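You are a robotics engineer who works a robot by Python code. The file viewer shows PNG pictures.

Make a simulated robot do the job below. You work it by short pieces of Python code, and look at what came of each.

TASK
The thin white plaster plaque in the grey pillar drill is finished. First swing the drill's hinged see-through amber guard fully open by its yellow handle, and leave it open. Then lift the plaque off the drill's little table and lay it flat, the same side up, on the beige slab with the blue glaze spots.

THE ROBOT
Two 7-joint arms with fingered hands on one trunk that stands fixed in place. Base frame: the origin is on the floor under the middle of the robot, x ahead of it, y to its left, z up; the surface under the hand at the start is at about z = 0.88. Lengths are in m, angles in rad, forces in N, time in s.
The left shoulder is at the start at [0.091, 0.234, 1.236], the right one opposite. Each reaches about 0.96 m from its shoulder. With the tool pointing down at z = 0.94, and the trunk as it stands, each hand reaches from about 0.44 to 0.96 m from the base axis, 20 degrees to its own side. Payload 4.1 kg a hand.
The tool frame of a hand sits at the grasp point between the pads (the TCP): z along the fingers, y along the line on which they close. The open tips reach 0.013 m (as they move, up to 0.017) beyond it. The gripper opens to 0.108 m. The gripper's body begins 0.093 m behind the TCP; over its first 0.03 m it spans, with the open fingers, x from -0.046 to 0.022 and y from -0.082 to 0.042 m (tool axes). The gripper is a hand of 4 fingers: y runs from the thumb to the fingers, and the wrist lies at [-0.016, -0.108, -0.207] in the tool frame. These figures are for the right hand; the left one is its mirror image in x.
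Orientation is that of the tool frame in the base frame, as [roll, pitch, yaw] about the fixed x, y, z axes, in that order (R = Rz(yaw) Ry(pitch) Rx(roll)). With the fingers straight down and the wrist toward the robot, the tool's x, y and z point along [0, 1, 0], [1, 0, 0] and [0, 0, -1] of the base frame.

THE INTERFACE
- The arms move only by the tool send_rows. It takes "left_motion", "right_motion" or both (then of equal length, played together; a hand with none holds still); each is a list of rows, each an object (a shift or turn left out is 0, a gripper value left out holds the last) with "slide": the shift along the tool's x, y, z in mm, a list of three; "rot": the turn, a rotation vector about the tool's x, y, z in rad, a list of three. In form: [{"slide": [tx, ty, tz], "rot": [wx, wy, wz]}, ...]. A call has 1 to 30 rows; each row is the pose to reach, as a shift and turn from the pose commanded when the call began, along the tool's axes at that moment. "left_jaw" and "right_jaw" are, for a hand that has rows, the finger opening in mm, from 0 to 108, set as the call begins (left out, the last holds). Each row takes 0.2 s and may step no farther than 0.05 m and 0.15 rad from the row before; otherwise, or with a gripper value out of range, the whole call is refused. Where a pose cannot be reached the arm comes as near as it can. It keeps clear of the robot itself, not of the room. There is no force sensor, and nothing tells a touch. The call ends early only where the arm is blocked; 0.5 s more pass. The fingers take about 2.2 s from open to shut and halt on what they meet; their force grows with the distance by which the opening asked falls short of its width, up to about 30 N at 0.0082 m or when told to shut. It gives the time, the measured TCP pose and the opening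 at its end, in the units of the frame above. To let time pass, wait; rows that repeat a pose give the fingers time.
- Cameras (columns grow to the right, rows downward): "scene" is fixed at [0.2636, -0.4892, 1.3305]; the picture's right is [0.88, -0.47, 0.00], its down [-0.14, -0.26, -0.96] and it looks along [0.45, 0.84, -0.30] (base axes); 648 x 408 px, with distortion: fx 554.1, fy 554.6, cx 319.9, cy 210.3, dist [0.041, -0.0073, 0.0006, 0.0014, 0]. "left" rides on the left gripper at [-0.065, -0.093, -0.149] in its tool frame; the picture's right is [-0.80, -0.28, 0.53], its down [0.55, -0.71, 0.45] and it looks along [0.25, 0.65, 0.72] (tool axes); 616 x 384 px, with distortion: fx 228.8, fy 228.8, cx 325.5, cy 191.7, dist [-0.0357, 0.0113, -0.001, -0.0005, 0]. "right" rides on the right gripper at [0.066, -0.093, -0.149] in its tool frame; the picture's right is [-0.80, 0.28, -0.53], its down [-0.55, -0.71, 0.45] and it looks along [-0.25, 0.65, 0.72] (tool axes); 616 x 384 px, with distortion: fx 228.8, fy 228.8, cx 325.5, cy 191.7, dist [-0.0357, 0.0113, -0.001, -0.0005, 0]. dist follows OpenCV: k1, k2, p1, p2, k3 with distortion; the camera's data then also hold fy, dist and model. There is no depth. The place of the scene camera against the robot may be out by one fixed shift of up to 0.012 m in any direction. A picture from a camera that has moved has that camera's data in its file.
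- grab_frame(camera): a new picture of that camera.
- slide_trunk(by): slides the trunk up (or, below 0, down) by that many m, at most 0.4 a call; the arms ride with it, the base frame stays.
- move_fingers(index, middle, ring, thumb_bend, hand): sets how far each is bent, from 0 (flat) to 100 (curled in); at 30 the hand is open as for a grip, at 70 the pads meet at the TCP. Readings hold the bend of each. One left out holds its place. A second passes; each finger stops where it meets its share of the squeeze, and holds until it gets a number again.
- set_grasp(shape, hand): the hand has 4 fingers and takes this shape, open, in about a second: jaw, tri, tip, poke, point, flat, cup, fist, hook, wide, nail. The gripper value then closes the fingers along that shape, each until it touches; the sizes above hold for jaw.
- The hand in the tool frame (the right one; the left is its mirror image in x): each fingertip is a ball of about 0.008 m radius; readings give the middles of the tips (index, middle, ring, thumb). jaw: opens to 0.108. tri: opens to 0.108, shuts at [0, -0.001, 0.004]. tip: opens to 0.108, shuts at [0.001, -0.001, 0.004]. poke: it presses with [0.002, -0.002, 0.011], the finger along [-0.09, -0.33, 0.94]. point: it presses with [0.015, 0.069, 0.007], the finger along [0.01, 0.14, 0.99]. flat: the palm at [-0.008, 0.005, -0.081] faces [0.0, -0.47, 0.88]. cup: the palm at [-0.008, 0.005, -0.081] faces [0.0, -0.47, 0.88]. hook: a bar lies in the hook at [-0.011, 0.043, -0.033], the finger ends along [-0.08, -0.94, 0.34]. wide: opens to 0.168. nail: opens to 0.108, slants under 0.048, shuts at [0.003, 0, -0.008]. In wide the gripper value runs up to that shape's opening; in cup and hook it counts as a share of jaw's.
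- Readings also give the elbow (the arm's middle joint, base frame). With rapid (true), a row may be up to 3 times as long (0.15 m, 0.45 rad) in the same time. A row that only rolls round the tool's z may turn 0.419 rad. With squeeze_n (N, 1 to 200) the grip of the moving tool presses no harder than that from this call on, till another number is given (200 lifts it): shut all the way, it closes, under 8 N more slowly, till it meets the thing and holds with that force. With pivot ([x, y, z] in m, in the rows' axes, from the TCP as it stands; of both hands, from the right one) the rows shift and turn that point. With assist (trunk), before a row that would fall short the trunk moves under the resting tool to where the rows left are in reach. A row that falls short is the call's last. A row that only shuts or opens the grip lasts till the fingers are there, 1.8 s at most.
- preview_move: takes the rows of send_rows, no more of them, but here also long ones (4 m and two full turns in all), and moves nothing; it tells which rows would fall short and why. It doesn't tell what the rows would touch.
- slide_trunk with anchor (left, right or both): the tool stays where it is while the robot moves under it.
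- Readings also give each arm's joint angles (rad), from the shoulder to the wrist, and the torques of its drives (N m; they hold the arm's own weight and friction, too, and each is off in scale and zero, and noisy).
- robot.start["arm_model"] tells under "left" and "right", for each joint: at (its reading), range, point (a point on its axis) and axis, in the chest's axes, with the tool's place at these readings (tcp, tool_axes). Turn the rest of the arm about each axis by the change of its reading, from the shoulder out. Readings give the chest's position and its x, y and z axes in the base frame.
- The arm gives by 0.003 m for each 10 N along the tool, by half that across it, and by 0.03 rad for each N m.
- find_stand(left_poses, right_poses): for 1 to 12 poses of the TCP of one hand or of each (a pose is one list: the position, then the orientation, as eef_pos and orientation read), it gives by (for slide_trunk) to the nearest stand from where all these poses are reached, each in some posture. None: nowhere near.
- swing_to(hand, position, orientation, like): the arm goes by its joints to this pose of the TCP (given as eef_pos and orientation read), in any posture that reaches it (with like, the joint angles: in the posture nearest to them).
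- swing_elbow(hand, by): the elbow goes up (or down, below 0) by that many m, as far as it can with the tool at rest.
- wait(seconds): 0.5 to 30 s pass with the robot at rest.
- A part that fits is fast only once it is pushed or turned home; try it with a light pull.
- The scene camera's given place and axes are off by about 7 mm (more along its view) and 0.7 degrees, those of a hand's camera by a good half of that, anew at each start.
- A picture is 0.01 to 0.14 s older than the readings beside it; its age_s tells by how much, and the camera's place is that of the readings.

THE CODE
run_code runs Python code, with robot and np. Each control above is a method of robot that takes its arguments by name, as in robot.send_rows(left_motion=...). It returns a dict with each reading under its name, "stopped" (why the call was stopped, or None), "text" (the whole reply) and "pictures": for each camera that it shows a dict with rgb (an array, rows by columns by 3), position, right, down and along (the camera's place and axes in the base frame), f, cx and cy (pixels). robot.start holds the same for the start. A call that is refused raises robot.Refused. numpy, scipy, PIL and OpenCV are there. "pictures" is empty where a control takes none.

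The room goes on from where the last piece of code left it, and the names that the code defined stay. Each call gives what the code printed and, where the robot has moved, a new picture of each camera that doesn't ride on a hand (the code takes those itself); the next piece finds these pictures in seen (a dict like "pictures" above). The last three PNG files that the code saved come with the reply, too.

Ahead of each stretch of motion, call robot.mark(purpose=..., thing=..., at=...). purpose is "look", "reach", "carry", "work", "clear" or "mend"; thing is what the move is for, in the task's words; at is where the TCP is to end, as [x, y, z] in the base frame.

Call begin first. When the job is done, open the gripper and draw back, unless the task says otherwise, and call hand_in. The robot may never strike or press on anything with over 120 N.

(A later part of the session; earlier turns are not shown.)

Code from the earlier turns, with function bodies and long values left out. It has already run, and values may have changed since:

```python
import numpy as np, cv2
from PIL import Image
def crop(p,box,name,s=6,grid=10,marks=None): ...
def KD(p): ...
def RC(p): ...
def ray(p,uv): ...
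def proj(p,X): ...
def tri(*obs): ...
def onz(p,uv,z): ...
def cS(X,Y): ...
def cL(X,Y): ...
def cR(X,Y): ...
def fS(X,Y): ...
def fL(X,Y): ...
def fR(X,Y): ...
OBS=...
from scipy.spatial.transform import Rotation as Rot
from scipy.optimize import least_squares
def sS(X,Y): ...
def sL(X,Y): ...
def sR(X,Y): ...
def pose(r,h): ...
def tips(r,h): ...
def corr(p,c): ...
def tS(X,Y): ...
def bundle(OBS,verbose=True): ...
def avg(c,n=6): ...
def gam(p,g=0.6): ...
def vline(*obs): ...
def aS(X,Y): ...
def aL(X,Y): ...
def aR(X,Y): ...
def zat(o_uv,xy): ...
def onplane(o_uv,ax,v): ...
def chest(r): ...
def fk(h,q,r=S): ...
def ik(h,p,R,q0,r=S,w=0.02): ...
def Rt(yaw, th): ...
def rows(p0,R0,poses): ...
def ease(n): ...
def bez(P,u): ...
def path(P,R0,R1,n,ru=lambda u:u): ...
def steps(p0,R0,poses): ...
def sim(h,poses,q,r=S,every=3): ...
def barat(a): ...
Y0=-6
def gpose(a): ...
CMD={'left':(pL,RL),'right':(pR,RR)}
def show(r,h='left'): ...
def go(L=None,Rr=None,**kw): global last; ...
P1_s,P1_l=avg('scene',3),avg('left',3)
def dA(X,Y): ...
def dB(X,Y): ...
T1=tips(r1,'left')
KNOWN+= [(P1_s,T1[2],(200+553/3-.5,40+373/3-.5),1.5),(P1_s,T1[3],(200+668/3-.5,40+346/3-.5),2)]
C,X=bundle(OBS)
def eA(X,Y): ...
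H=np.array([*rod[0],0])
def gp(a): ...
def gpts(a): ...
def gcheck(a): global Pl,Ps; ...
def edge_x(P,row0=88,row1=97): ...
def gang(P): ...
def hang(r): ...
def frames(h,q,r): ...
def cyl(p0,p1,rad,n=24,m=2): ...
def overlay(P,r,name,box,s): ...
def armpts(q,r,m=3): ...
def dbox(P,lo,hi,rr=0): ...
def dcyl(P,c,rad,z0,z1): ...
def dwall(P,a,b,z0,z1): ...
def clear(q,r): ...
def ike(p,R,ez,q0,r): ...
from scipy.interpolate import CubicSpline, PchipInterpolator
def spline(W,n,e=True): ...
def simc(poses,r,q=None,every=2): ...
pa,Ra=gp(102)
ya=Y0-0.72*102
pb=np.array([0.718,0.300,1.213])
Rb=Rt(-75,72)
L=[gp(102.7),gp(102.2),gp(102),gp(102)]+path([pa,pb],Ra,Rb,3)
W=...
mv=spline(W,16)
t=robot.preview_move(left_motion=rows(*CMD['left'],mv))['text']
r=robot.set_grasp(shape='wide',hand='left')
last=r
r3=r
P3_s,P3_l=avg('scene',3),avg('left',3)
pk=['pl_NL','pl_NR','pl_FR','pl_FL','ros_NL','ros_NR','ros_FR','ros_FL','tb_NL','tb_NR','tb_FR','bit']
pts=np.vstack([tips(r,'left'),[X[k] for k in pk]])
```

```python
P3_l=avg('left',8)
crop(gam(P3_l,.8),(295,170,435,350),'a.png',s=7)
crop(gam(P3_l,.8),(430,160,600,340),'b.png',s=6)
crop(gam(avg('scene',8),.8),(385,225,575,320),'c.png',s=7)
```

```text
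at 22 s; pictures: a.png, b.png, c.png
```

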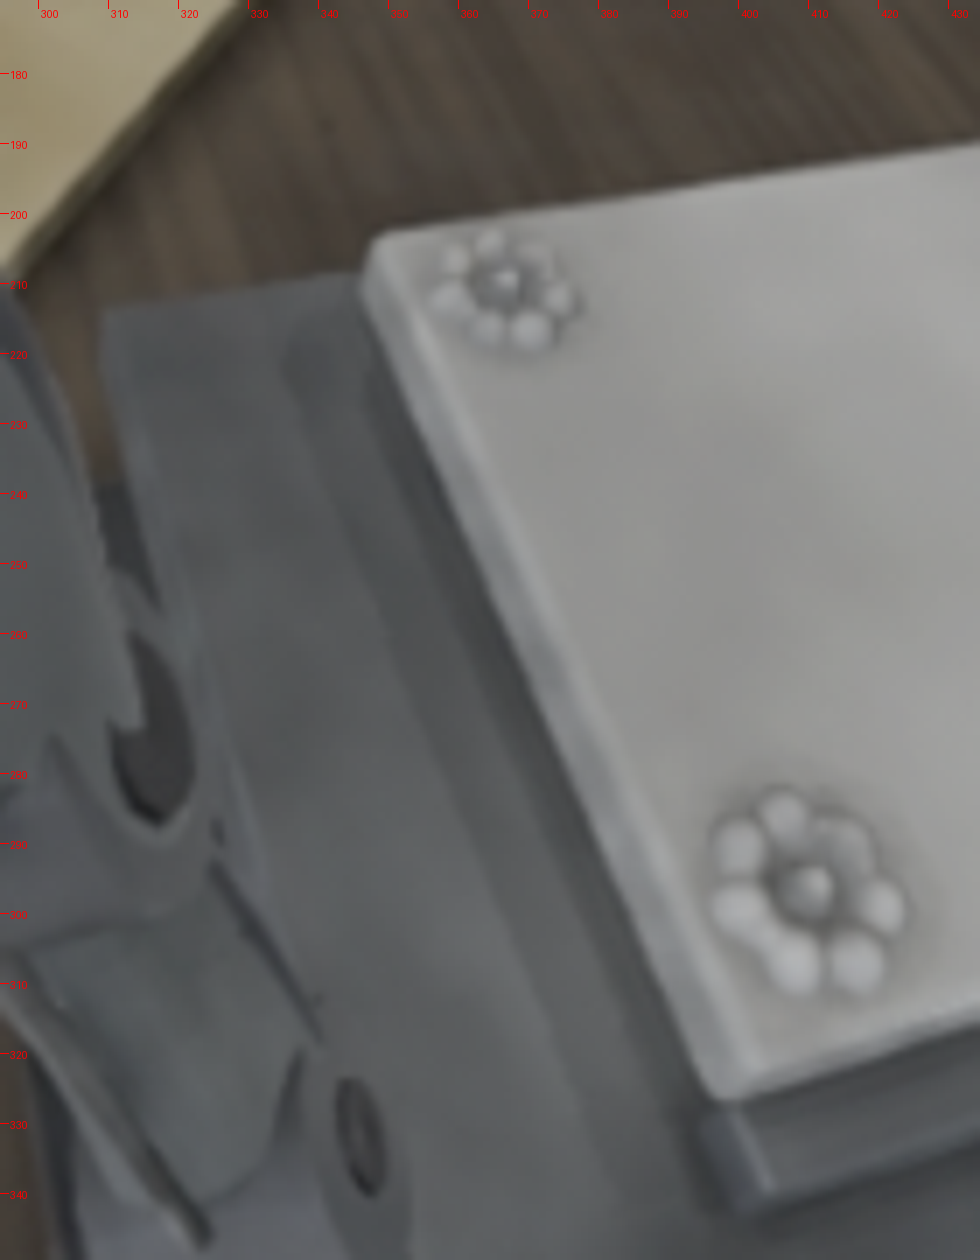

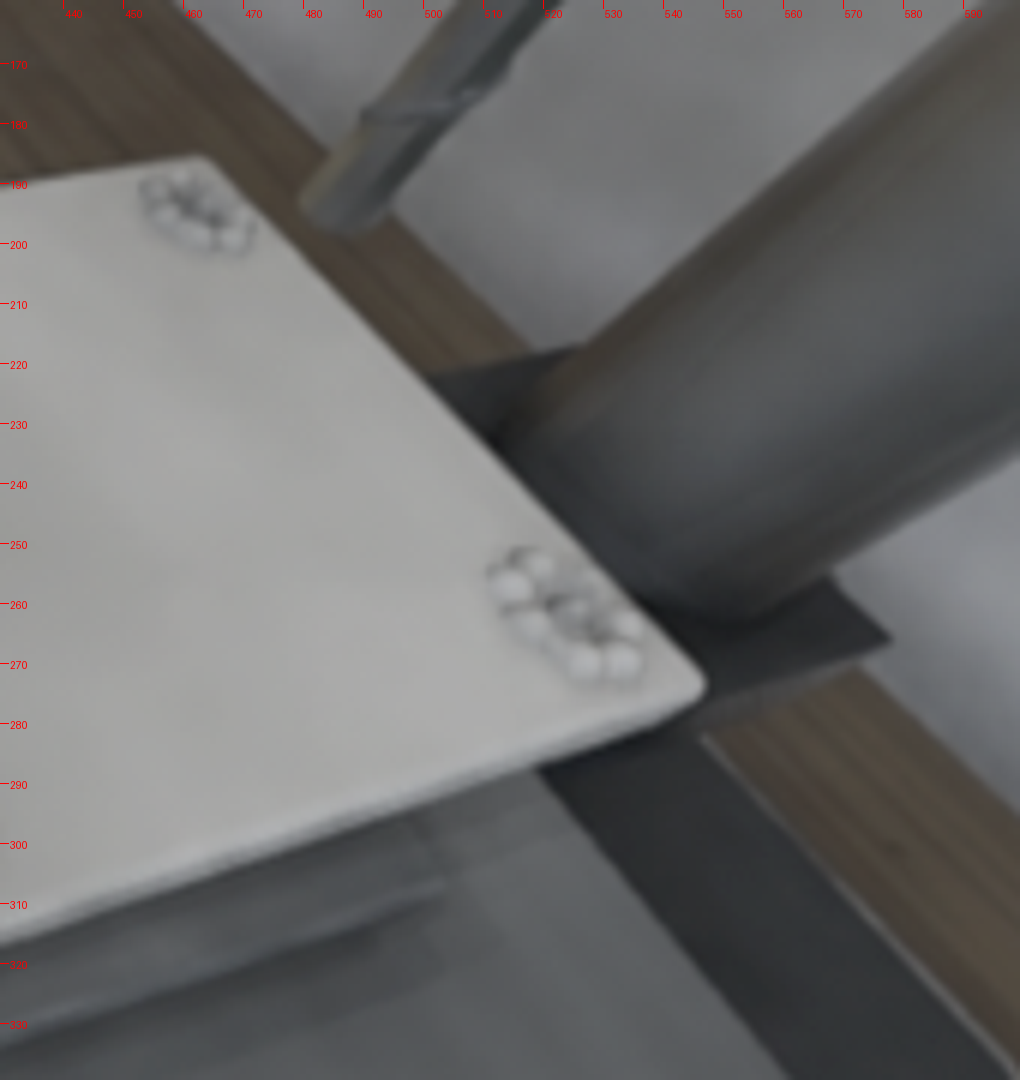

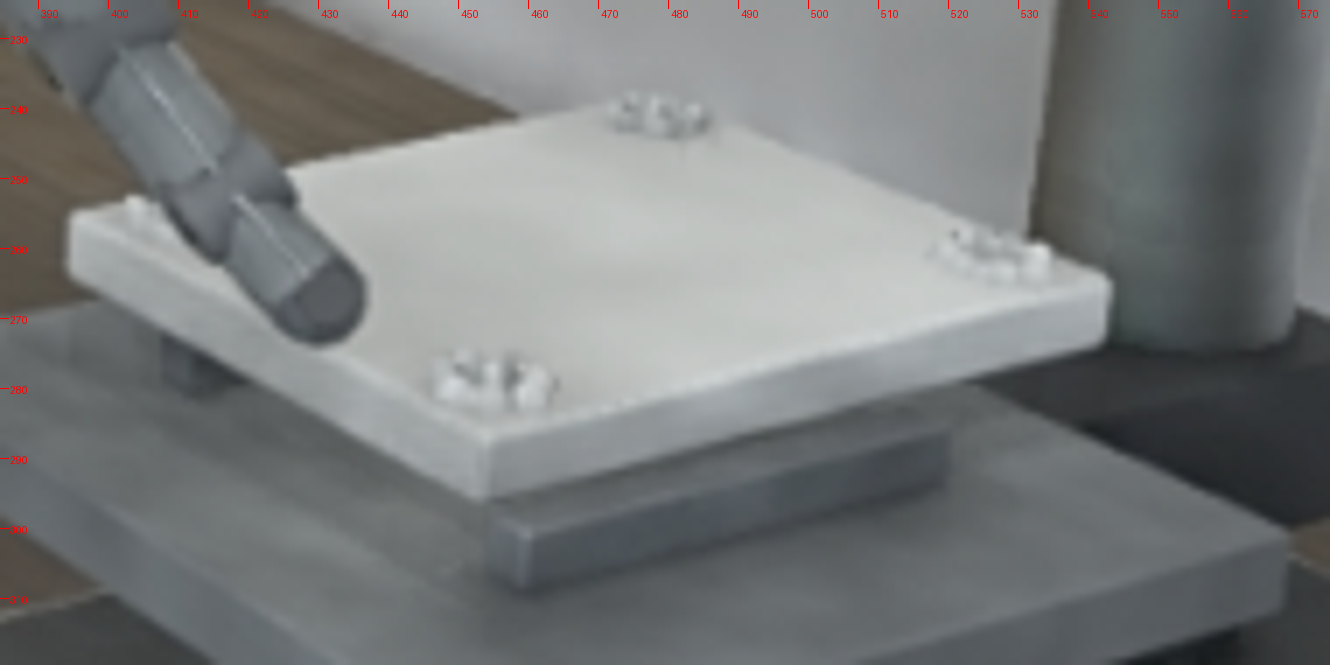

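```python
def gA(X,Y): return (P3_l,(295+X/7-.5,170+Y/7-.5))
def gB(X,Y): return (P3_l,(430+X/6-.5,160+Y/6-.5))
def gS(X,Y): return (P3_s,(385+X/7-.5,225+Y/7-.5))
def g4(X,Y): return (P3_l,(270+X/4-.5,110+Y/4-.5))
OBS['pl_NL'].append(gA(380,236));OBS['pl_NR'].append(gA(752,1085));OBS['pl_FL'].append(gB(207,154));OBS['pl_FR'].append(gB(712,682))
OBS['ros_NL'].append(gA(503,285));OBS['ros_NR'].append(gA(808,892));OBS['ros_FL'].append(gB(197,210));OBS['ros_FR'].append(gB(568,614))
OBS['tb_NL'].append(gA(100,311));OBS['bit'].append(gB(333,215))
OBS['slab_F'].append(g4(294,173));OBS['spot1'].append(g4(113,207));OBS['spot2'].append(g4(91,230))
OBS['bar_N']=[gS(526,532),gA(768,1195)];OBS['bar_F']=[gS(950,428),gB(447,882)]
T3=tips(r3,'left')
KNOWN+=[(P3_s,T3[3],gS(318,296)[1],1.0),(P3_s,T3[2],(300+166/4-.5,60+691/4-.5),1.5),(P3_l,T3[0],g4(119,149)[1],1.0),(P3_l,T3[1],g4(67,196)[1],1.0),(P1_l,T1[0],(329.5,202.3),1.),(P1_l,T1[1],(312,213.3),1.)]
C,X=bundle(OBS)
cs=corr(P0_scene,C['scene'])
print('plq bottom',zat((cs,gS(487,500)[1]),X['pl_NR'][:2]),zat((cs,gS(68,277)[1]),X['pl_NL'][:2]),zat((cs,gS(1108,343)[1]),X['pl_FR'][:2]))
print('bar foot',zat((cs,gS(526,592)[1]),X['bar_N'][:2]))
```

```text
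scene [-0.006  -0.0052  0.0154 -0.0072 -0.0049  0.0089]
left [-0.0014  0.005   0.0086 -0.0022  0.0068  0.0007]
right [ 0.0005  0.0016  0.0004 -0.0064 -0.0092  0.0051]
pl_NL [0.7309 0.1543 1.0296] [[-0.0, -0.2], [-1.0, 0.1], [0.9, -0.8], [-0.6, 0.7]]
pl_NR [0.7323 0.0265 1.0295] [[-0.3, 0.2], [0.2, -0.3], [1.0, 0.2], [0.1, 0.2], [-0.0, -0.4]]
pl_FR [0.901  0.0304 1.0296] [[0.6, -0.8], [0.1, 0.1], [-0.4, -0.2], [-0.2, 0.2]]
pl_FL [0.9003 0.1582 1.0297] [[-1.8, 0.8], [-0.3, -0.2], [-0.0, -0.0], [0.1, 0.0], [0.4, 0.0]]
ros_NL [0.747  0.1394 1.032 ] [[-0.1, 0.1], [-0.1, 0.1], [-0.2, -0.3], [0.1, 0.3]]
ros_NR [0.7485 0.0437 1.0315] [[-0.3, 0.2], [0.3, -0.2], [0.7, 0.7], [0.2, -0.1], [0.1, -0.4]]
ros_FR [0.8841 0.0464 1.0317] [[0.1, 0.2], [0.3, 0.1], [0.3, 0.5], [0.2, 0.1], [-0.1, -0.6]]
ros_FL [0.8826 0.1415 1.0316] [[-0.4, -0.3], [0.1, 0.2], [-0.2, -0.4], [-0.0, 0.3], [0.3, 0.1]]
tb_NL [0.6893 0.1693 1.0001] [[-0.0, -0.4], [-0.5, 0.0], [0.1, -0.4], [-0.3, 1.2]]
tb_NR [ 0.6908 -0.0256  1.0001] [[-0.2, -0.0], [-0.1, 0.1], [1.3, -0.0]]
tb_FR [ 0.8879 -0.0267  1.0003] [[0.4, -0.1], [0.3, 0.3], [-0.4, -0.3]]
h_top [0.7353 0.0324 1.2307] [[-0.1, 0.2], [-0.1, -0.5], [0.1, 0.1], [-0.3, -0.2]]
h_bot [0.7349 0.0328 1.1508] [[0.1, 0.2], [-0.1, -0.4]]
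g_TL [0.7351 0.1381 1.2793] [[-0.1, 0.0], [0.1, -0.1], [-0.5, -0.1], [0.4, 0.3]]
g_TR [0.7387 0.0178 1.2794] [[-0.4, 0.2], [0.1, 0.3], [0.3, -0.0]]
g_BL [0.7352 0.138  1.0998] [[0.3, 0.0], [0.8, -0.0], [-1.9, -0.4]]
g_BR [0.738  0.0173 1.0998] [[-0.3, 0.1], [-0.7, 0.2], [0.8, 0.2]]
g_wT [0.8041 0.1394 1.2786] [[-0.0, 0.3], [-0.5, -0.3]]
g_wB [0.8044 0.1396 1.1002] [[-0.1, -0.1], [0.4, 0.0]]
bit [0.7896 0.0722 1.1185] [[-0.0, -0.2], [-0.2, -0.2], [0.0, 0.2]]
slab_F [0.8336 0.4234 0.8969] [[0.5, -0.3], [0.3, 0.2], [-0.3, 0.1], [-0.0, 0.0]]
slab_R [0.6701 0.2508 0.8967] [[-0.0, -0.5], [-0.2, 0.0], [0.1, 0.7]]
slab_N [0.525  0.3853 0.8971] [[-0.2, 0.4], [-0.3, -0.3]]
slab_L [0.688  0.5588 0.8969] [[-0.2, 0.1], [-0.1, -0.4]]
spot1 [0.7188 0.4044 0.8969] [[0.2, -0.2], [0.0, 0.3], [-0.1, -0.1], [-0.1, 0.3]]
spot2 [0.703  0.3867 0.8969] [[0.7, -0.1], [-0.1, 0.5], [-0.0, -0.0], [-0.3, 0.1]]
spot3 [0.7134 0.4245 0.8969] [[0.1, 0.0], [0.1, 0.1], [0.0, -0.1]]
label [0.7188 0.0376 1.3443] [[0.5, -0.1], [-0.3, 0.3], [-0.0, -0.2]]
rod_b [0.8099 0.1372 1.1508] [[0.2, -0.2], [-0.4, 0.0]]
weld [0.6312 0.7452 1.1961] [[-0.1, 0.5], [0.2, 0.1], [1.0, -0.7]]
bar_N [0.7355 0.0174 1.0143] [[-0.1, 0.0], [0.1, 0.0]]
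bar_F [0.8442 0.0178 1.0131] [[0.2, -0.1], [-0.1, 0.0]]
[-1.6 -2.9]
[ 1.1 -0.7]
[ 3.5 -0.5]
[ 2.8 -1.5]
[ 0.6 -0.2]
[-1.4 -1.4]
[1.  1.4]
[-2.2 -1.5]
[-0.6  0.6]
[-0.5 -0.1]
[-0.  -0.8]
[0.9 0.3]
plq bottom [0.7333 0.0256 1.0178] [0.7308 0.1543 1.0153] [0.9014 0.0299 1.0153]
bar foot [0.7363 0.0167 1.0024]
at 22 s; pictures: none, as the robot has not moved
```

```python
SP=(0.7896,0.0722);H[:2]=[0.8097,0.137];G100=gpts(100)
PC=np.mean([X[k] for k in pk[:4]],0);print(PC)
off=np.array([0.0005,0.0014,-0.0012])
Rp=Rt(1.3,40)
p0,R0=CMD['left']
tgt=np.array([0.797,0.092,1.035])
L=path([p0,np.array([0.75,0.091,1.045])+off,tgt+off],R0,Rp,7)
simc(L,last)
r=go(L,left_jaw=148);r4=r
def pcheck(r):
    global Ps,Pl
    Ps,Pl=avg('scene',4),avg('left',4)
    pts=np.vstack([tips(r,'left'),[X[k] for k in pk]])
    crop(gam(Pl,.7),(200,110,500,384),'a.png',s=4,marks=proj(corr(Pl,C['left']),pts))
    crop(gam(Ps,.8),(370,50,590,330),'b.png',s=4,marks=proj(corr(Ps,C['scene']),pts))
    print(tips(r,'left').round(4));print(clear(r['left_joint angles'],r)[:5])
pcheck(r)
```

```text
[0.81613181 0.09232099 1.02960772]
0 [0.698 0.091 1.067] [ 1.88  0.55 -1.78  1.5  -1.92  1.69 -0.02] 0.0 0.0 [0.45 0.26 1.37] [(0.036, 'fing', 'plate'), (0.079, 'fing', 'handle')]
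2 [0.736 0.092 1.052] [ 1.87  0.5  -1.84  1.35 -1.92  1.6  -0.09] 0.0 0.0 [0.46 0.24 1.36] [(0.032, 'fing', 'plate'), (0.064, 'end', 'head')]
4 [0.774 0.093 1.04 ] [ 1.84  0.45 -1.87  1.19 -1.92  1.53 -0.18] 0.0 0.0 [0.46 0.23 1.34] [(0.027, 'fing', 'plate'), (0.041, 'fore', 'head')]
6 [0.798 0.093 1.034] [ 1.82  0.41 -1.88  1.08 -1.92  1.49 -0.24] 0.0 0.0 [0.47 0.22 1.33] [(0.024, 'body', 'bit'), (0.025, 'fing', 'plate')]
t 23.8 stopped None pos [0.7965 0.0906 1.0334] err mm [-1.  -2.8 -0.4] rot err [0.002 0.004 0.001] gap 0.1489
 q [1.768, 0.424, -1.761, 1.08, -2.021, 1.56, -0.264] tau [18.44, 6.77, 3.68, -5.14, -0.49, 0.16, 0.04] elbow [0.4691, 0.228, 1.3136]
 tips [[-0.0085, 0.081, -0.0107], [0.0087, 0.0821, -0.0096], [0.0271, 0.0822, -0.0137], [0.0103, -0.0816, -0.0087]] bend [20.0, 20.0, 18.0, 1.0] chest [0.0058, -0.0003, 1.2194]
[[0.7943 0.1715 1.0472]
 [0.7818 0.1724 1.0354]
 [0.765  0.1721 1.0268]
 [0.7849 0.0087 1.0333]]
[(0.024, 'body', 'bit'), (0.028, 'fing', 'plate'), (0.03, 'fing', 'wing'), (0.033, 'fore', 'head'), (0.038, 'end', 'head')]
at 24 s; pictures: scene, a.png, b.png
```

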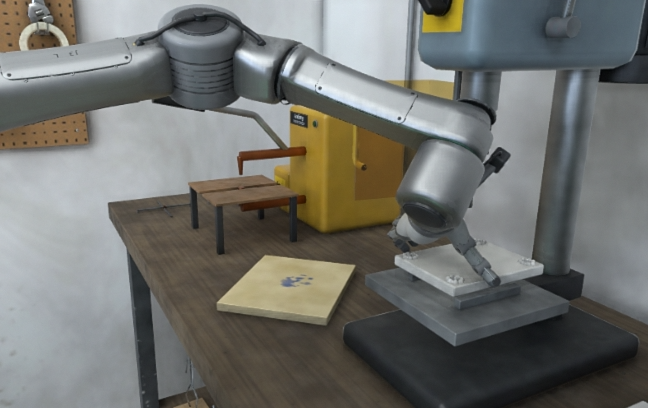

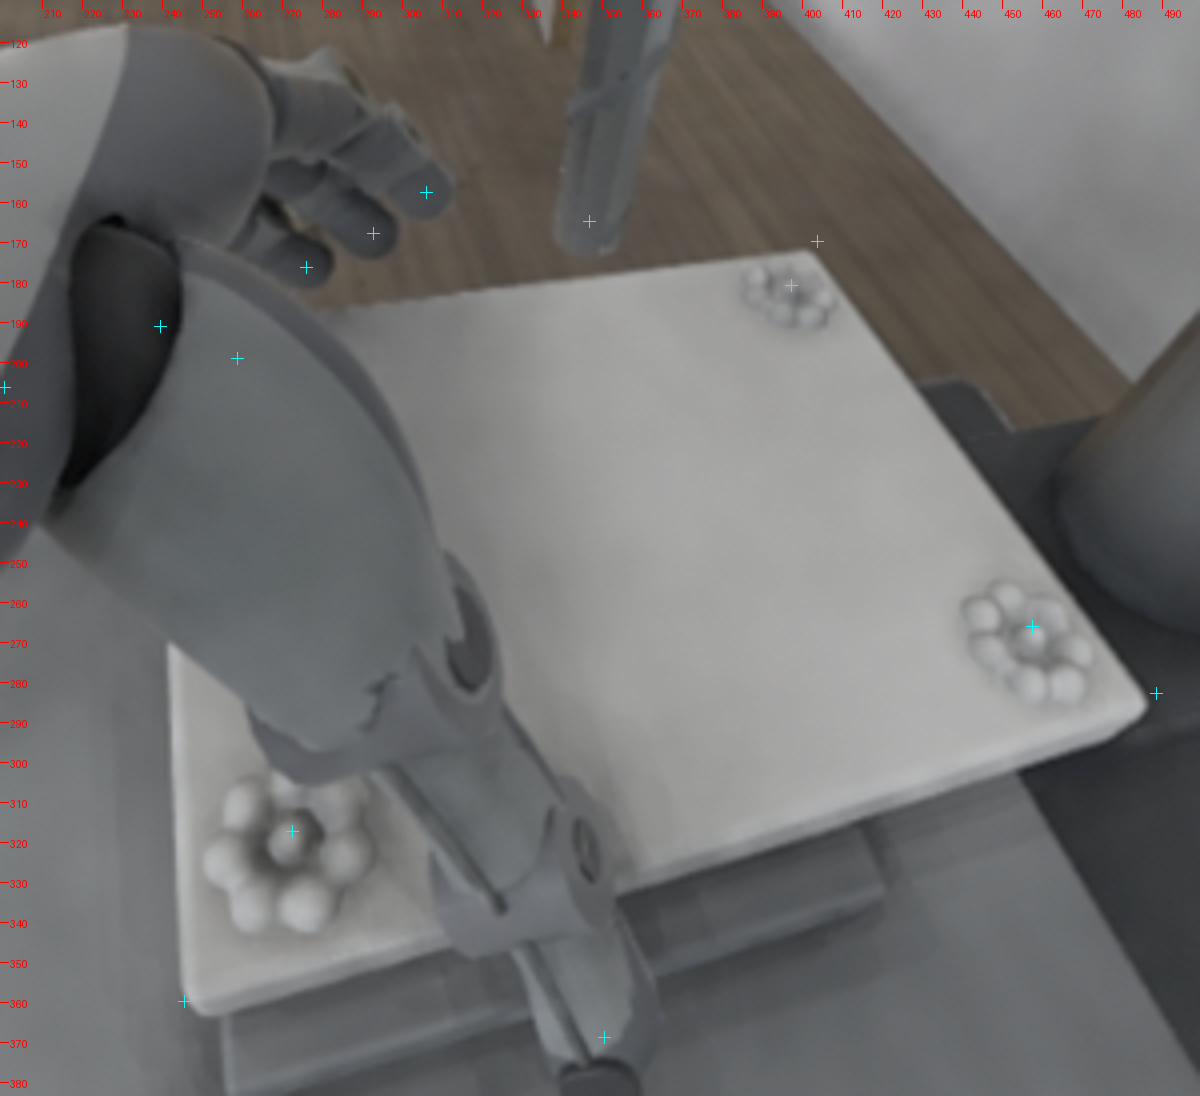

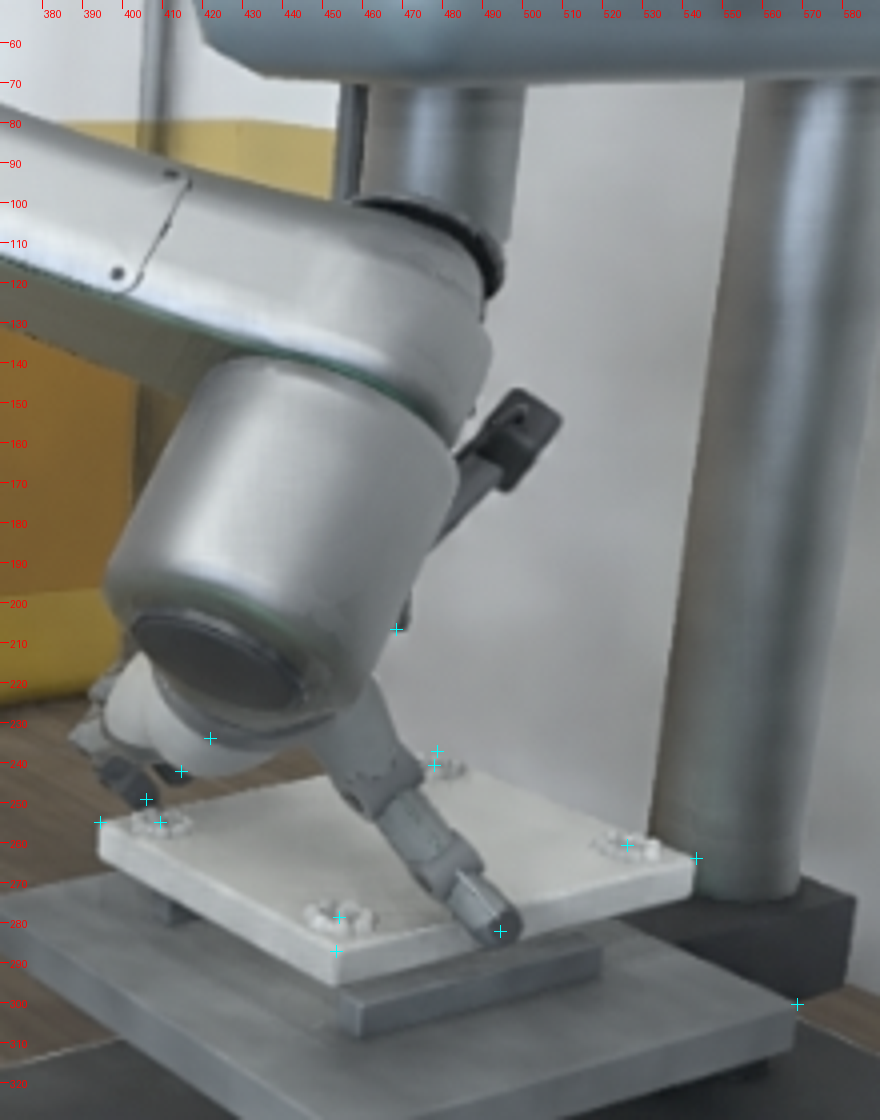

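```python
off=np.array([0.001,0.0026,0.0002])
Rp=Rot.from_rotvec([-0.002,-0.004,-0.001]).as_matrix()@Rt(1.3,41)
tgt=np.array([0.821,0.0919,1.0277])
p0,R0=CMD['left']
L=path([p0,tgt+off],R0,Rp,3)
simc(L,last)
r=go(L,left_jaw=140,squeeze_n=16);r5=r
def pcheck(r):
    global Ps,Pl
    Ps,Pl=avg('scene',4),avg('left',4)
    pts=np.vstack([tips(r,'left'),[X[k] for k in pk]])
    crop(gam(Pl,.7),(200,110,500,384),'a.png',s=4,marks=proj(corr(Pl,C['left']),pts))
    crop(gam(Ps,.8),(385,190,565,320),'b.png',s=7,marks=proj(corr(Ps,C['scene']),pts))
    print(tips(r,'left').round(4));print(clear(r['left_joint angles'],r)[:5])
pcheck(r)
```

```text
0 [0.805 0.094 1.032] [ 1.77  0.42 -1.78  1.05 -2.01  1.53 -0.27] 0.0 0.0 [0.47 0.22 1.31] [(0.018, 'body', 'bit'), (0.023, 'fing', 'plate')]
2 [0.822 0.094 1.028] [ 1.76  0.39 -1.81  0.97 -2.01  1.49 -0.29] 0.0 0.0 [0.47 0.21 1.31] [(0.011, 'body', 'bit'), (0.02, 'fing', 'plate')]
t 24.9 stopped None pos [0.8216 0.0928 1.0297] err mm [-0.4 -1.7  1.8] rot err [ 0.006 -0.002  0.003] gap 0.1414
 q [1.745, 0.386, -1.765, 0.972, -2.047, 1.515, -0.3] tau [17.83, 6.64, 3.42, -4.96, -0.44, 0.06, -0.04] elbow [0.4744, 0.2143, 1.3006]
 tips [[-0.0092, 0.0712, -0.0043], [0.0087, 0.0742, -0.0051], [0.0266, 0.0753, -0.0069], [0.0089, -0.0703, -0.0011]] bend [26.0, 24.0, 23.0, 15.0] chest [0.0052, -0.0005, 1.2194]
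[[0.8239 0.164  1.0393]
 [0.8099 0.1667 1.028 ]
 [0.7952 0.1675 1.0176]
 [0.8159 0.0224 1.0244]]
[(0.01, 'body', 'bit'), (0.018, 'fing', 'wing'), (0.023, 'fing', 'plate'), (0.029, 'body', 'wing'), (0.032, 'fore', 'head')]
at 25 s; pictures: scene, a.png, b.png
```

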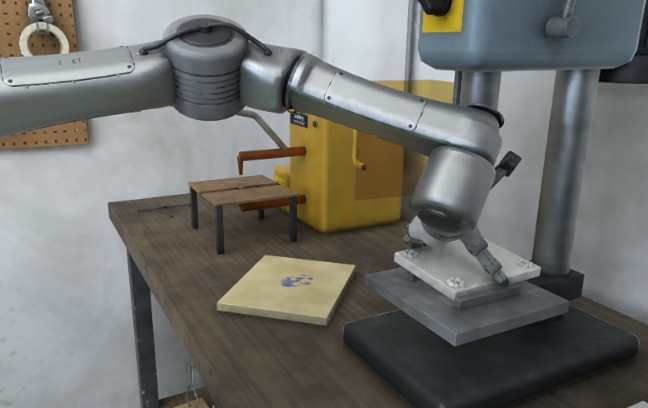

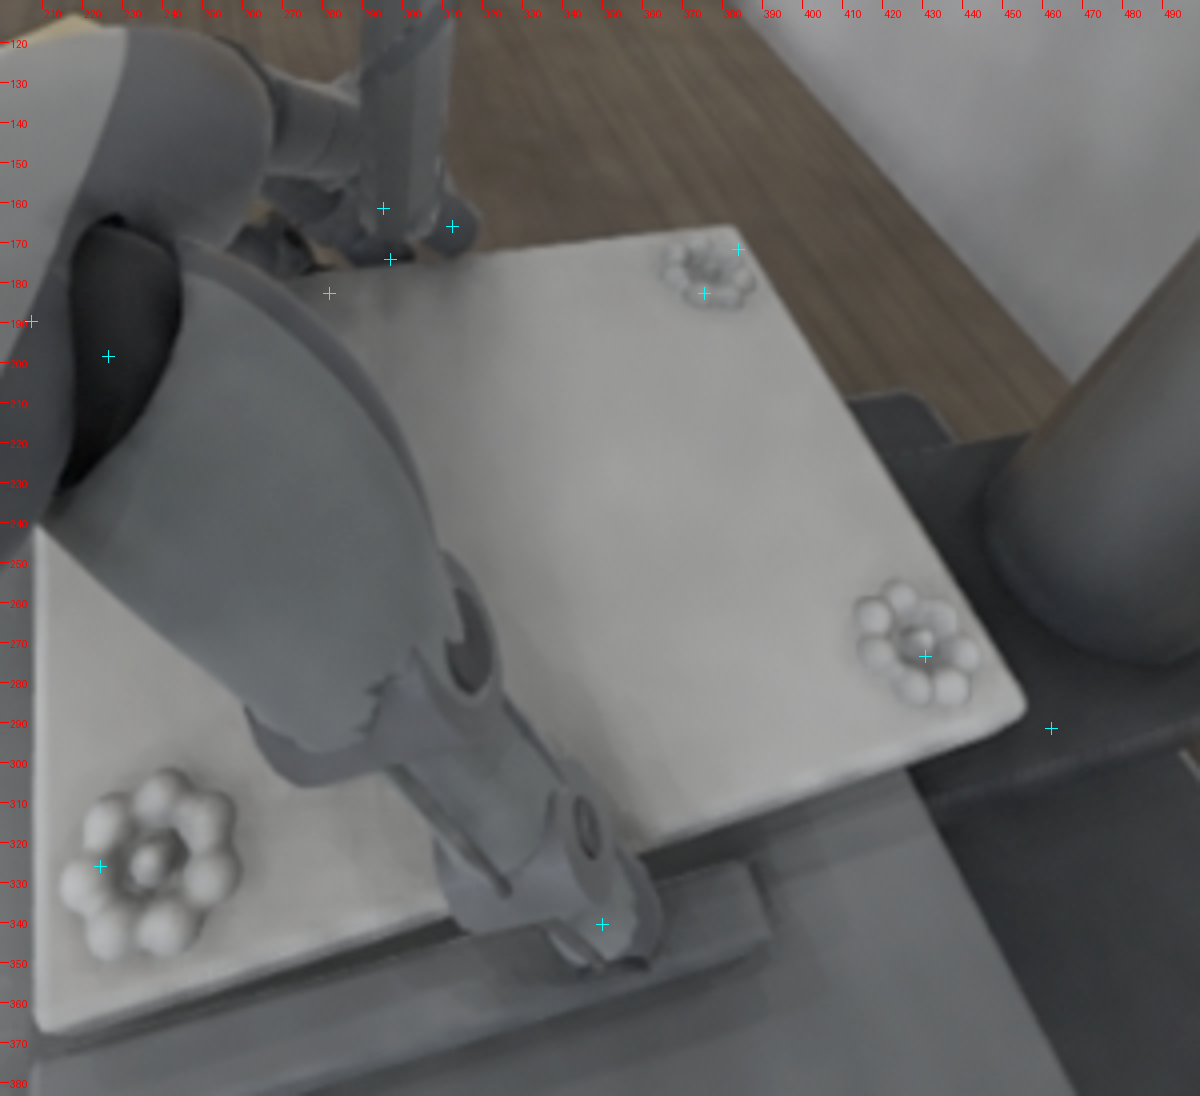

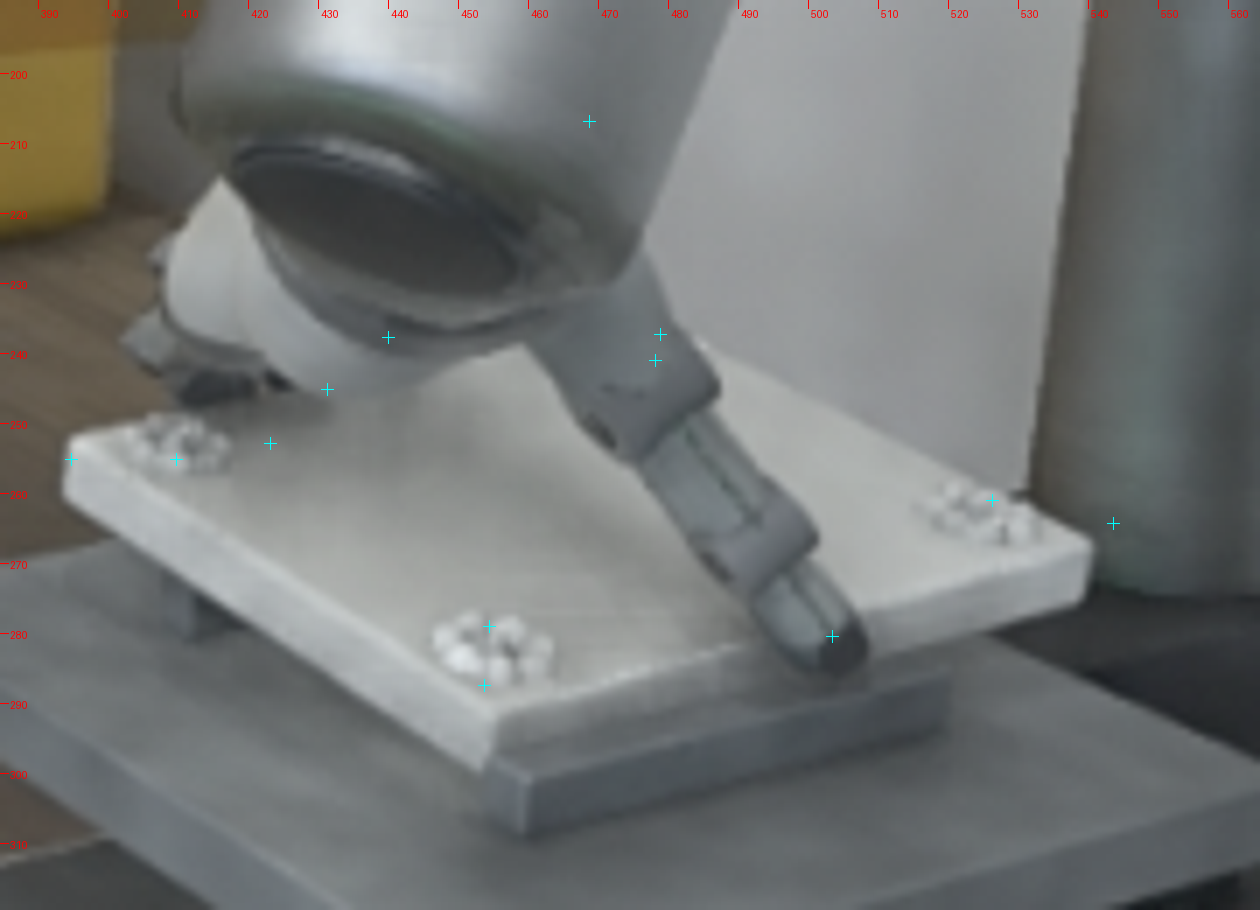

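```python
print(r5['text'])
print(robot.preview_move(left_motion=[{'slide':[0,0,0]}])['text'])
P6_s,P6_l,P6_r=avg('scene',8),avg('left',8),avg('right',6)
crop(gam(P6_s,.8),(385,215,565,320),'a.png',s=7)
crop(gam(P6_l,.7),(200,140,470,384),'b.png',s=5)
Image.fromarray(gam(P6_r,.7)['rgb']).resize((1232,768),Image.LANCZOS).save('c.png')
```

```text
clock: 24.9
left_eef_pos: [0.8216, 0.0928, 1.0297]
left_orientation: [3.137, 0.722, -3.12]
left_finger_gap: 0.1414
left_shape: wide
left_bend: [26.0, 24.0, 23.0, 15.0]
left_fingertips: [[-0.0092, 0.0712, -0.0043], [0.0087, 0.0742, -0.0051], [0.0266, 0.0753, -0.0069], [0.0089, -0.0703, -0.0011]]
left_joint angles: [1.745, 0.386, -1.765, 0.972, -2.047, 1.515, -0.3]
left_joint torques: [17.83, 6.64, 3.42, -4.96, -0.44, 0.06, -0.04]
left_elbow: [0.4744, 0.2143, 1.3006]
right_eef_pos: [0.5, -0.0825, 1.4718]
right_orientation: [-3.139, -0.001, 1.571]
right_finger_gap: 0.1077
right_shape: jaw
right_bend: [30.0, 30.0, 30.0, 30.0]
right_fingertips: [[0.009, 0.0606, 0.0041], [-0.0103, 0.0621, 0.0037], [-0.0286, 0.0618, -0.0007], [-0.0066, -0.0605, 0.0015]]
right_joint angles: [2.267, 1.03, -1.11, 1.847, 1.829, -1.805, 1.375]
right_joint torques: [14.28, 0.7, 7.31, -6.7, -1.95, 0.16, -0.27]
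right_elbow: [0.3122, -0.3932, 1.5183]
left joints allow a turn about the tool's z of: [1.745, -3.491]
trunk travel left (down, up): [-0.725, 0.215]
chest position: [0.0052, -0.0005, 1.2194]
chest axes: [[1.0, 0.0, -0.0041], [0.0, 1.0, 0.0008], [0.0041, -0.0008, 1.0]]
every row is in reach
left fingertips at the last pose, as now bent (base frame): [[0.823, 0.164, 1.037], [0.809, 0.167, 1.026], [0.794, 0.167, 1.016], [0.814, 0.023, 1.024]]
at 25 s; pictures: scene, a.png, b.png, c.png
```

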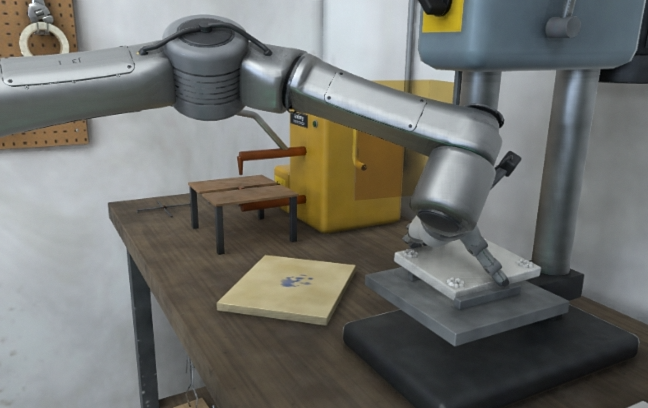

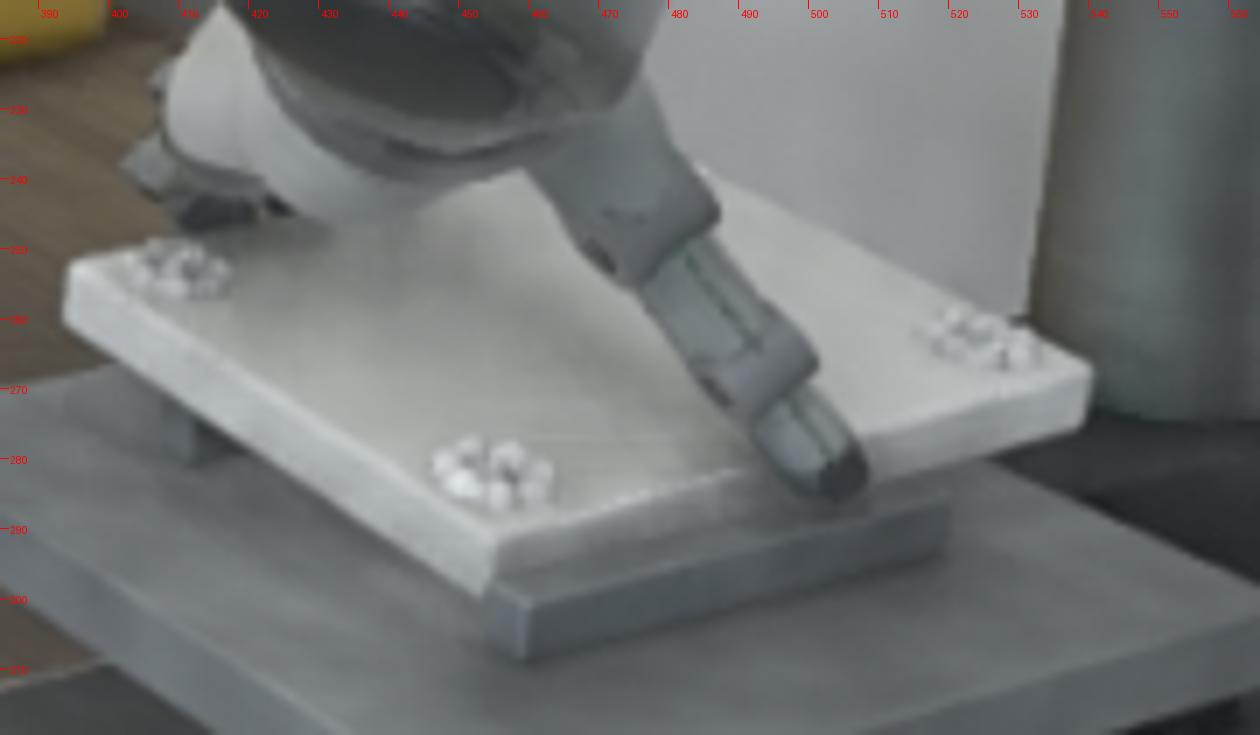

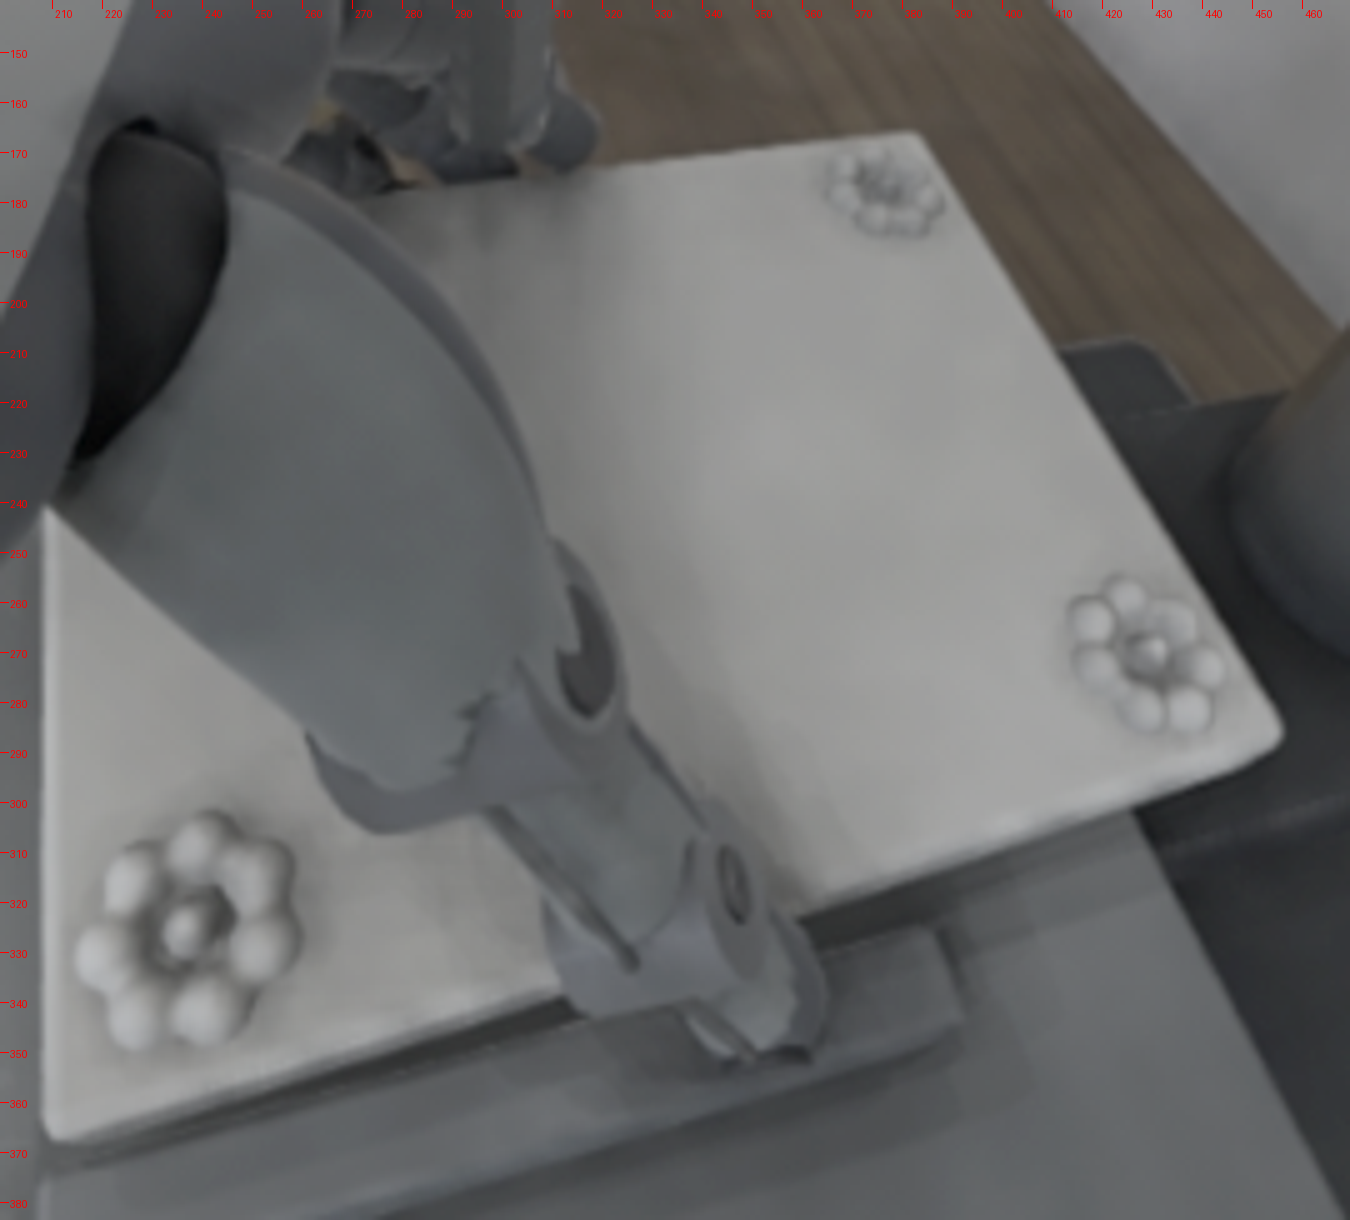

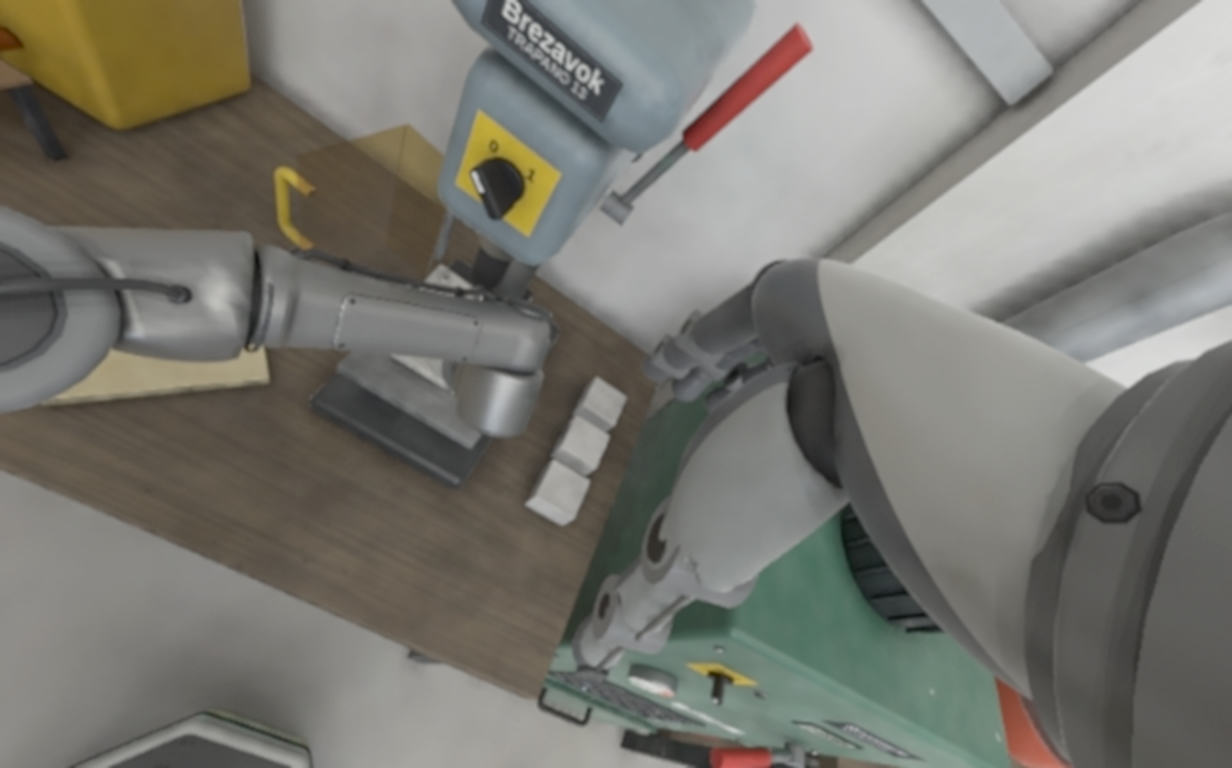

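```python
Rpl=Rot.from_euler('z',1.3,degrees=True).as_matrix()
MOD={k:Rpl.T@(X[k]-PC) for k in pk[:8]}
print({k:v.round(4) for k,v in MOD.items()})
def fitpl(obs,x0=None,verbose=True):
    def res(x):
        R=Rot.from_euler('xyz',x[3:]).as_matrix()
        return np.concatenate([proj(c,x[:3]+R@MOD[k])[0]-uv for c,k,uv in obs])
    s=least_squares(res,np.r_[PC,0,0,0.02] if x0 is None else x0,loss='soft_l1')
    if verbose: print('pose',s.x[:3].round(4),np.degrees(s.x[3:]).round(1),'res',s.fun.round(1))
    return s.x
c6s,c6l=corr(P6_s,C['scene']),corr(P6_l,C['left'])
def hS(X,Y): return (385+X/7-.5,215+Y/7-.5)
def hL(X,Y): return (200+X/5-.5,140+Y/5-.5)
oS=[(c6s,'pl_NL',hS(69,262)),(c6s,'pl_NR',hS(496,541)),(c6s,'pl_FR',hS(1094,364)),(c6s,'ros_NL',hS(178,268)),(c6s,'ros_NR',hS(493,472)),(c6s,'ros_FR',hS(980,340))]
oL=[(c6l,'ros_NR',hL(190,930)),(c6l,'ros_FR',hL(1148,655)),(c6l,'ros_FL',hL(884,192)),(c6l,'pl_FL',hL(918,130)),(c6l,'pl_FR',hL(1290,735)),(c6l,'pl_NR',hL(45,1140))]
for o in (oS,oL,oS+oL):
    x=fitpl(o);R=Rot.from_euler('xyz',x[3:]).as_matrix()
    print(((tips(r5,'left')-x[:3])@R*1000).round(1))
print('bar corners in hand cam',proj(c6l,[X['bar_F'],X['bar_N'],X['bit']]),hL(963,1018))
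for q in [(937,926),(45,1185),(963,1018)]: print(onz(c6l,hL(*q),1.0145).round(4))
cs=c6s
for q in [(192,466),(160,450)]: print(onz(cs,hS(*q),1.001).round(4))
```

```text
{'pl_NL': array([-0.0838,  0.0639,  0.    ]), 'pl_NR': array([-0.0853, -0.0639, -0.0001]), 'pl_FR': array([ 0.0835, -0.0639, -0.    ]), 'pl_FL': array([0.0856, 0.0639, 0.0001]), 'ros_NL': array([-0.068 ,  0.0487,  0.0024]), 'ros_NR': array([-0.0688, -0.0471,  0.0019]), 'ros_FR': array([ 0.0669, -0.0475,  0.0021]), 'ros_FL': array([0.0675, 0.0476, 0.0019])}
pose [0.8182 0.0962 1.0283] [ 5.5 -0.1  3.2] res [ 0.2  0.  -0.3 -0.1  0.2  0.2 -0.3 -0.   0.5  0.1 -0.2 -0.3]
[[  9.5  68.1   4.5]
 [ -4.3  70.5  -7. ]
 [-18.9  71.1 -17.6]
 [ -6.4 -73.7   3.1]]
pose [0.8198 0.0964 1.0237] [ 4.8 -3.1  2.2] res [-0.2 -0.2 -0.9 -0.6  0.1  0.2  1.8  0.2  0.  -0.1  0.1  0.5]
[[  7.6  68.5   9.5]
 [ -6.9  70.8  -1.2]
 [-22.1  71.4 -10.9]
 [ -6.6 -73.5   7.2]]
pose [0.8203 0.0962 1.0271] [ 5.3 -0.1  2.9] res [ 1.4  0.6  0.5  0.3  1.3  0.8  0.8  0.5  1.3  0.5  0.8  0.3 -0.3 -1.9
 -0.5 -1.4  0.3 -0.4  1.4  0.1 -0.6 -0.8 -1.6  0.6]
[[  7.1  68.4   5.9]
 [ -6.8  70.8  -5.6]
 [-21.4  71.3 -16.1]
 [ -8.1 -73.4   4.1]]
bar corners in hand cam [[390.18995919 340.72358273]
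 [202.57119798 397.22757652]
 [295.31156623 161.66817098]] (392.1, 343.1)
[0.8456 0.0266 1.0145]
[0.7378 0.0255 1.0145]
[0.8443 0.0161 1.0145]
[0.737  0.1179 1.001 ]
[0.736  0.1275 1.001 ]
at 25 s; pictures: none, as the robot has not moved
```

```python
robot.mark(purpose='mend',thing='white plaster plaque',at=[0.821,0.092,1.027])
p0,R0=CMD['left'];piv=np.array([0.816,0.0224,1.0244])
def roll(p,R,deg,piv):
    Q=Rot.from_euler('x',deg,degrees=True).as_matrix();return piv+Q@(p-piv),Q@R
r=go([roll(p0,R0,d,piv) for d in (-0.55,-1.1,-1.65)]);r6=r
def pcheck2(r):
    global Ps,Pl
    Ps,Pl=avg('scene',6),avg('left',6)
    crop(gam(Ps,.8),(385,215,565,320),'a.png',s=7)
    crop(gam(Pl,.7),(200,140,470,384),'b.png',s=5)
    print(tips(r,'left').round(4));print(clear(r['left_joint angles'],r)[:4])
pcheck2(r)
```

```text
t 26.0 stopped None pos [0.8215 0.0939 1.029 ] err mm [-0.5 -0.7  3.2] rot err [ 0.014 -0.002  0.005] gap 0.1251
 q [1.742, 0.398, -1.758, 0.979, -2.042, 1.503, -0.293] tau [16.36, 5.24, 3.8, -2.98, 0.69, -0.96, -0.06] elbow [0.4708, 0.2199, 1.3009]
 tips [[-0.0092, 0.0708, -0.0006], [0.0088, 0.072, -0.0008], [0.0263, 0.0737, -0.0063], [0.0085, -0.0707, -0.0044]] bend [25.0, 25.0, 23.0, 2.0] chest [0.0055, 0.0003, 1.2187]
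[[0.8261 0.1649 1.0343]
 [0.8124 0.1656 1.0226]
 [0.7956 0.1667 1.0151]
 [0.8141 0.0229 1.0279]]
[(0.009, 'body', 'bit'), (0.019, 'fing', 'plate'), (0.02, 'fing', 'wing'), (0.027, 'body', 'wing')]
at 26 s; pictures: scene, a.png, b.png
```

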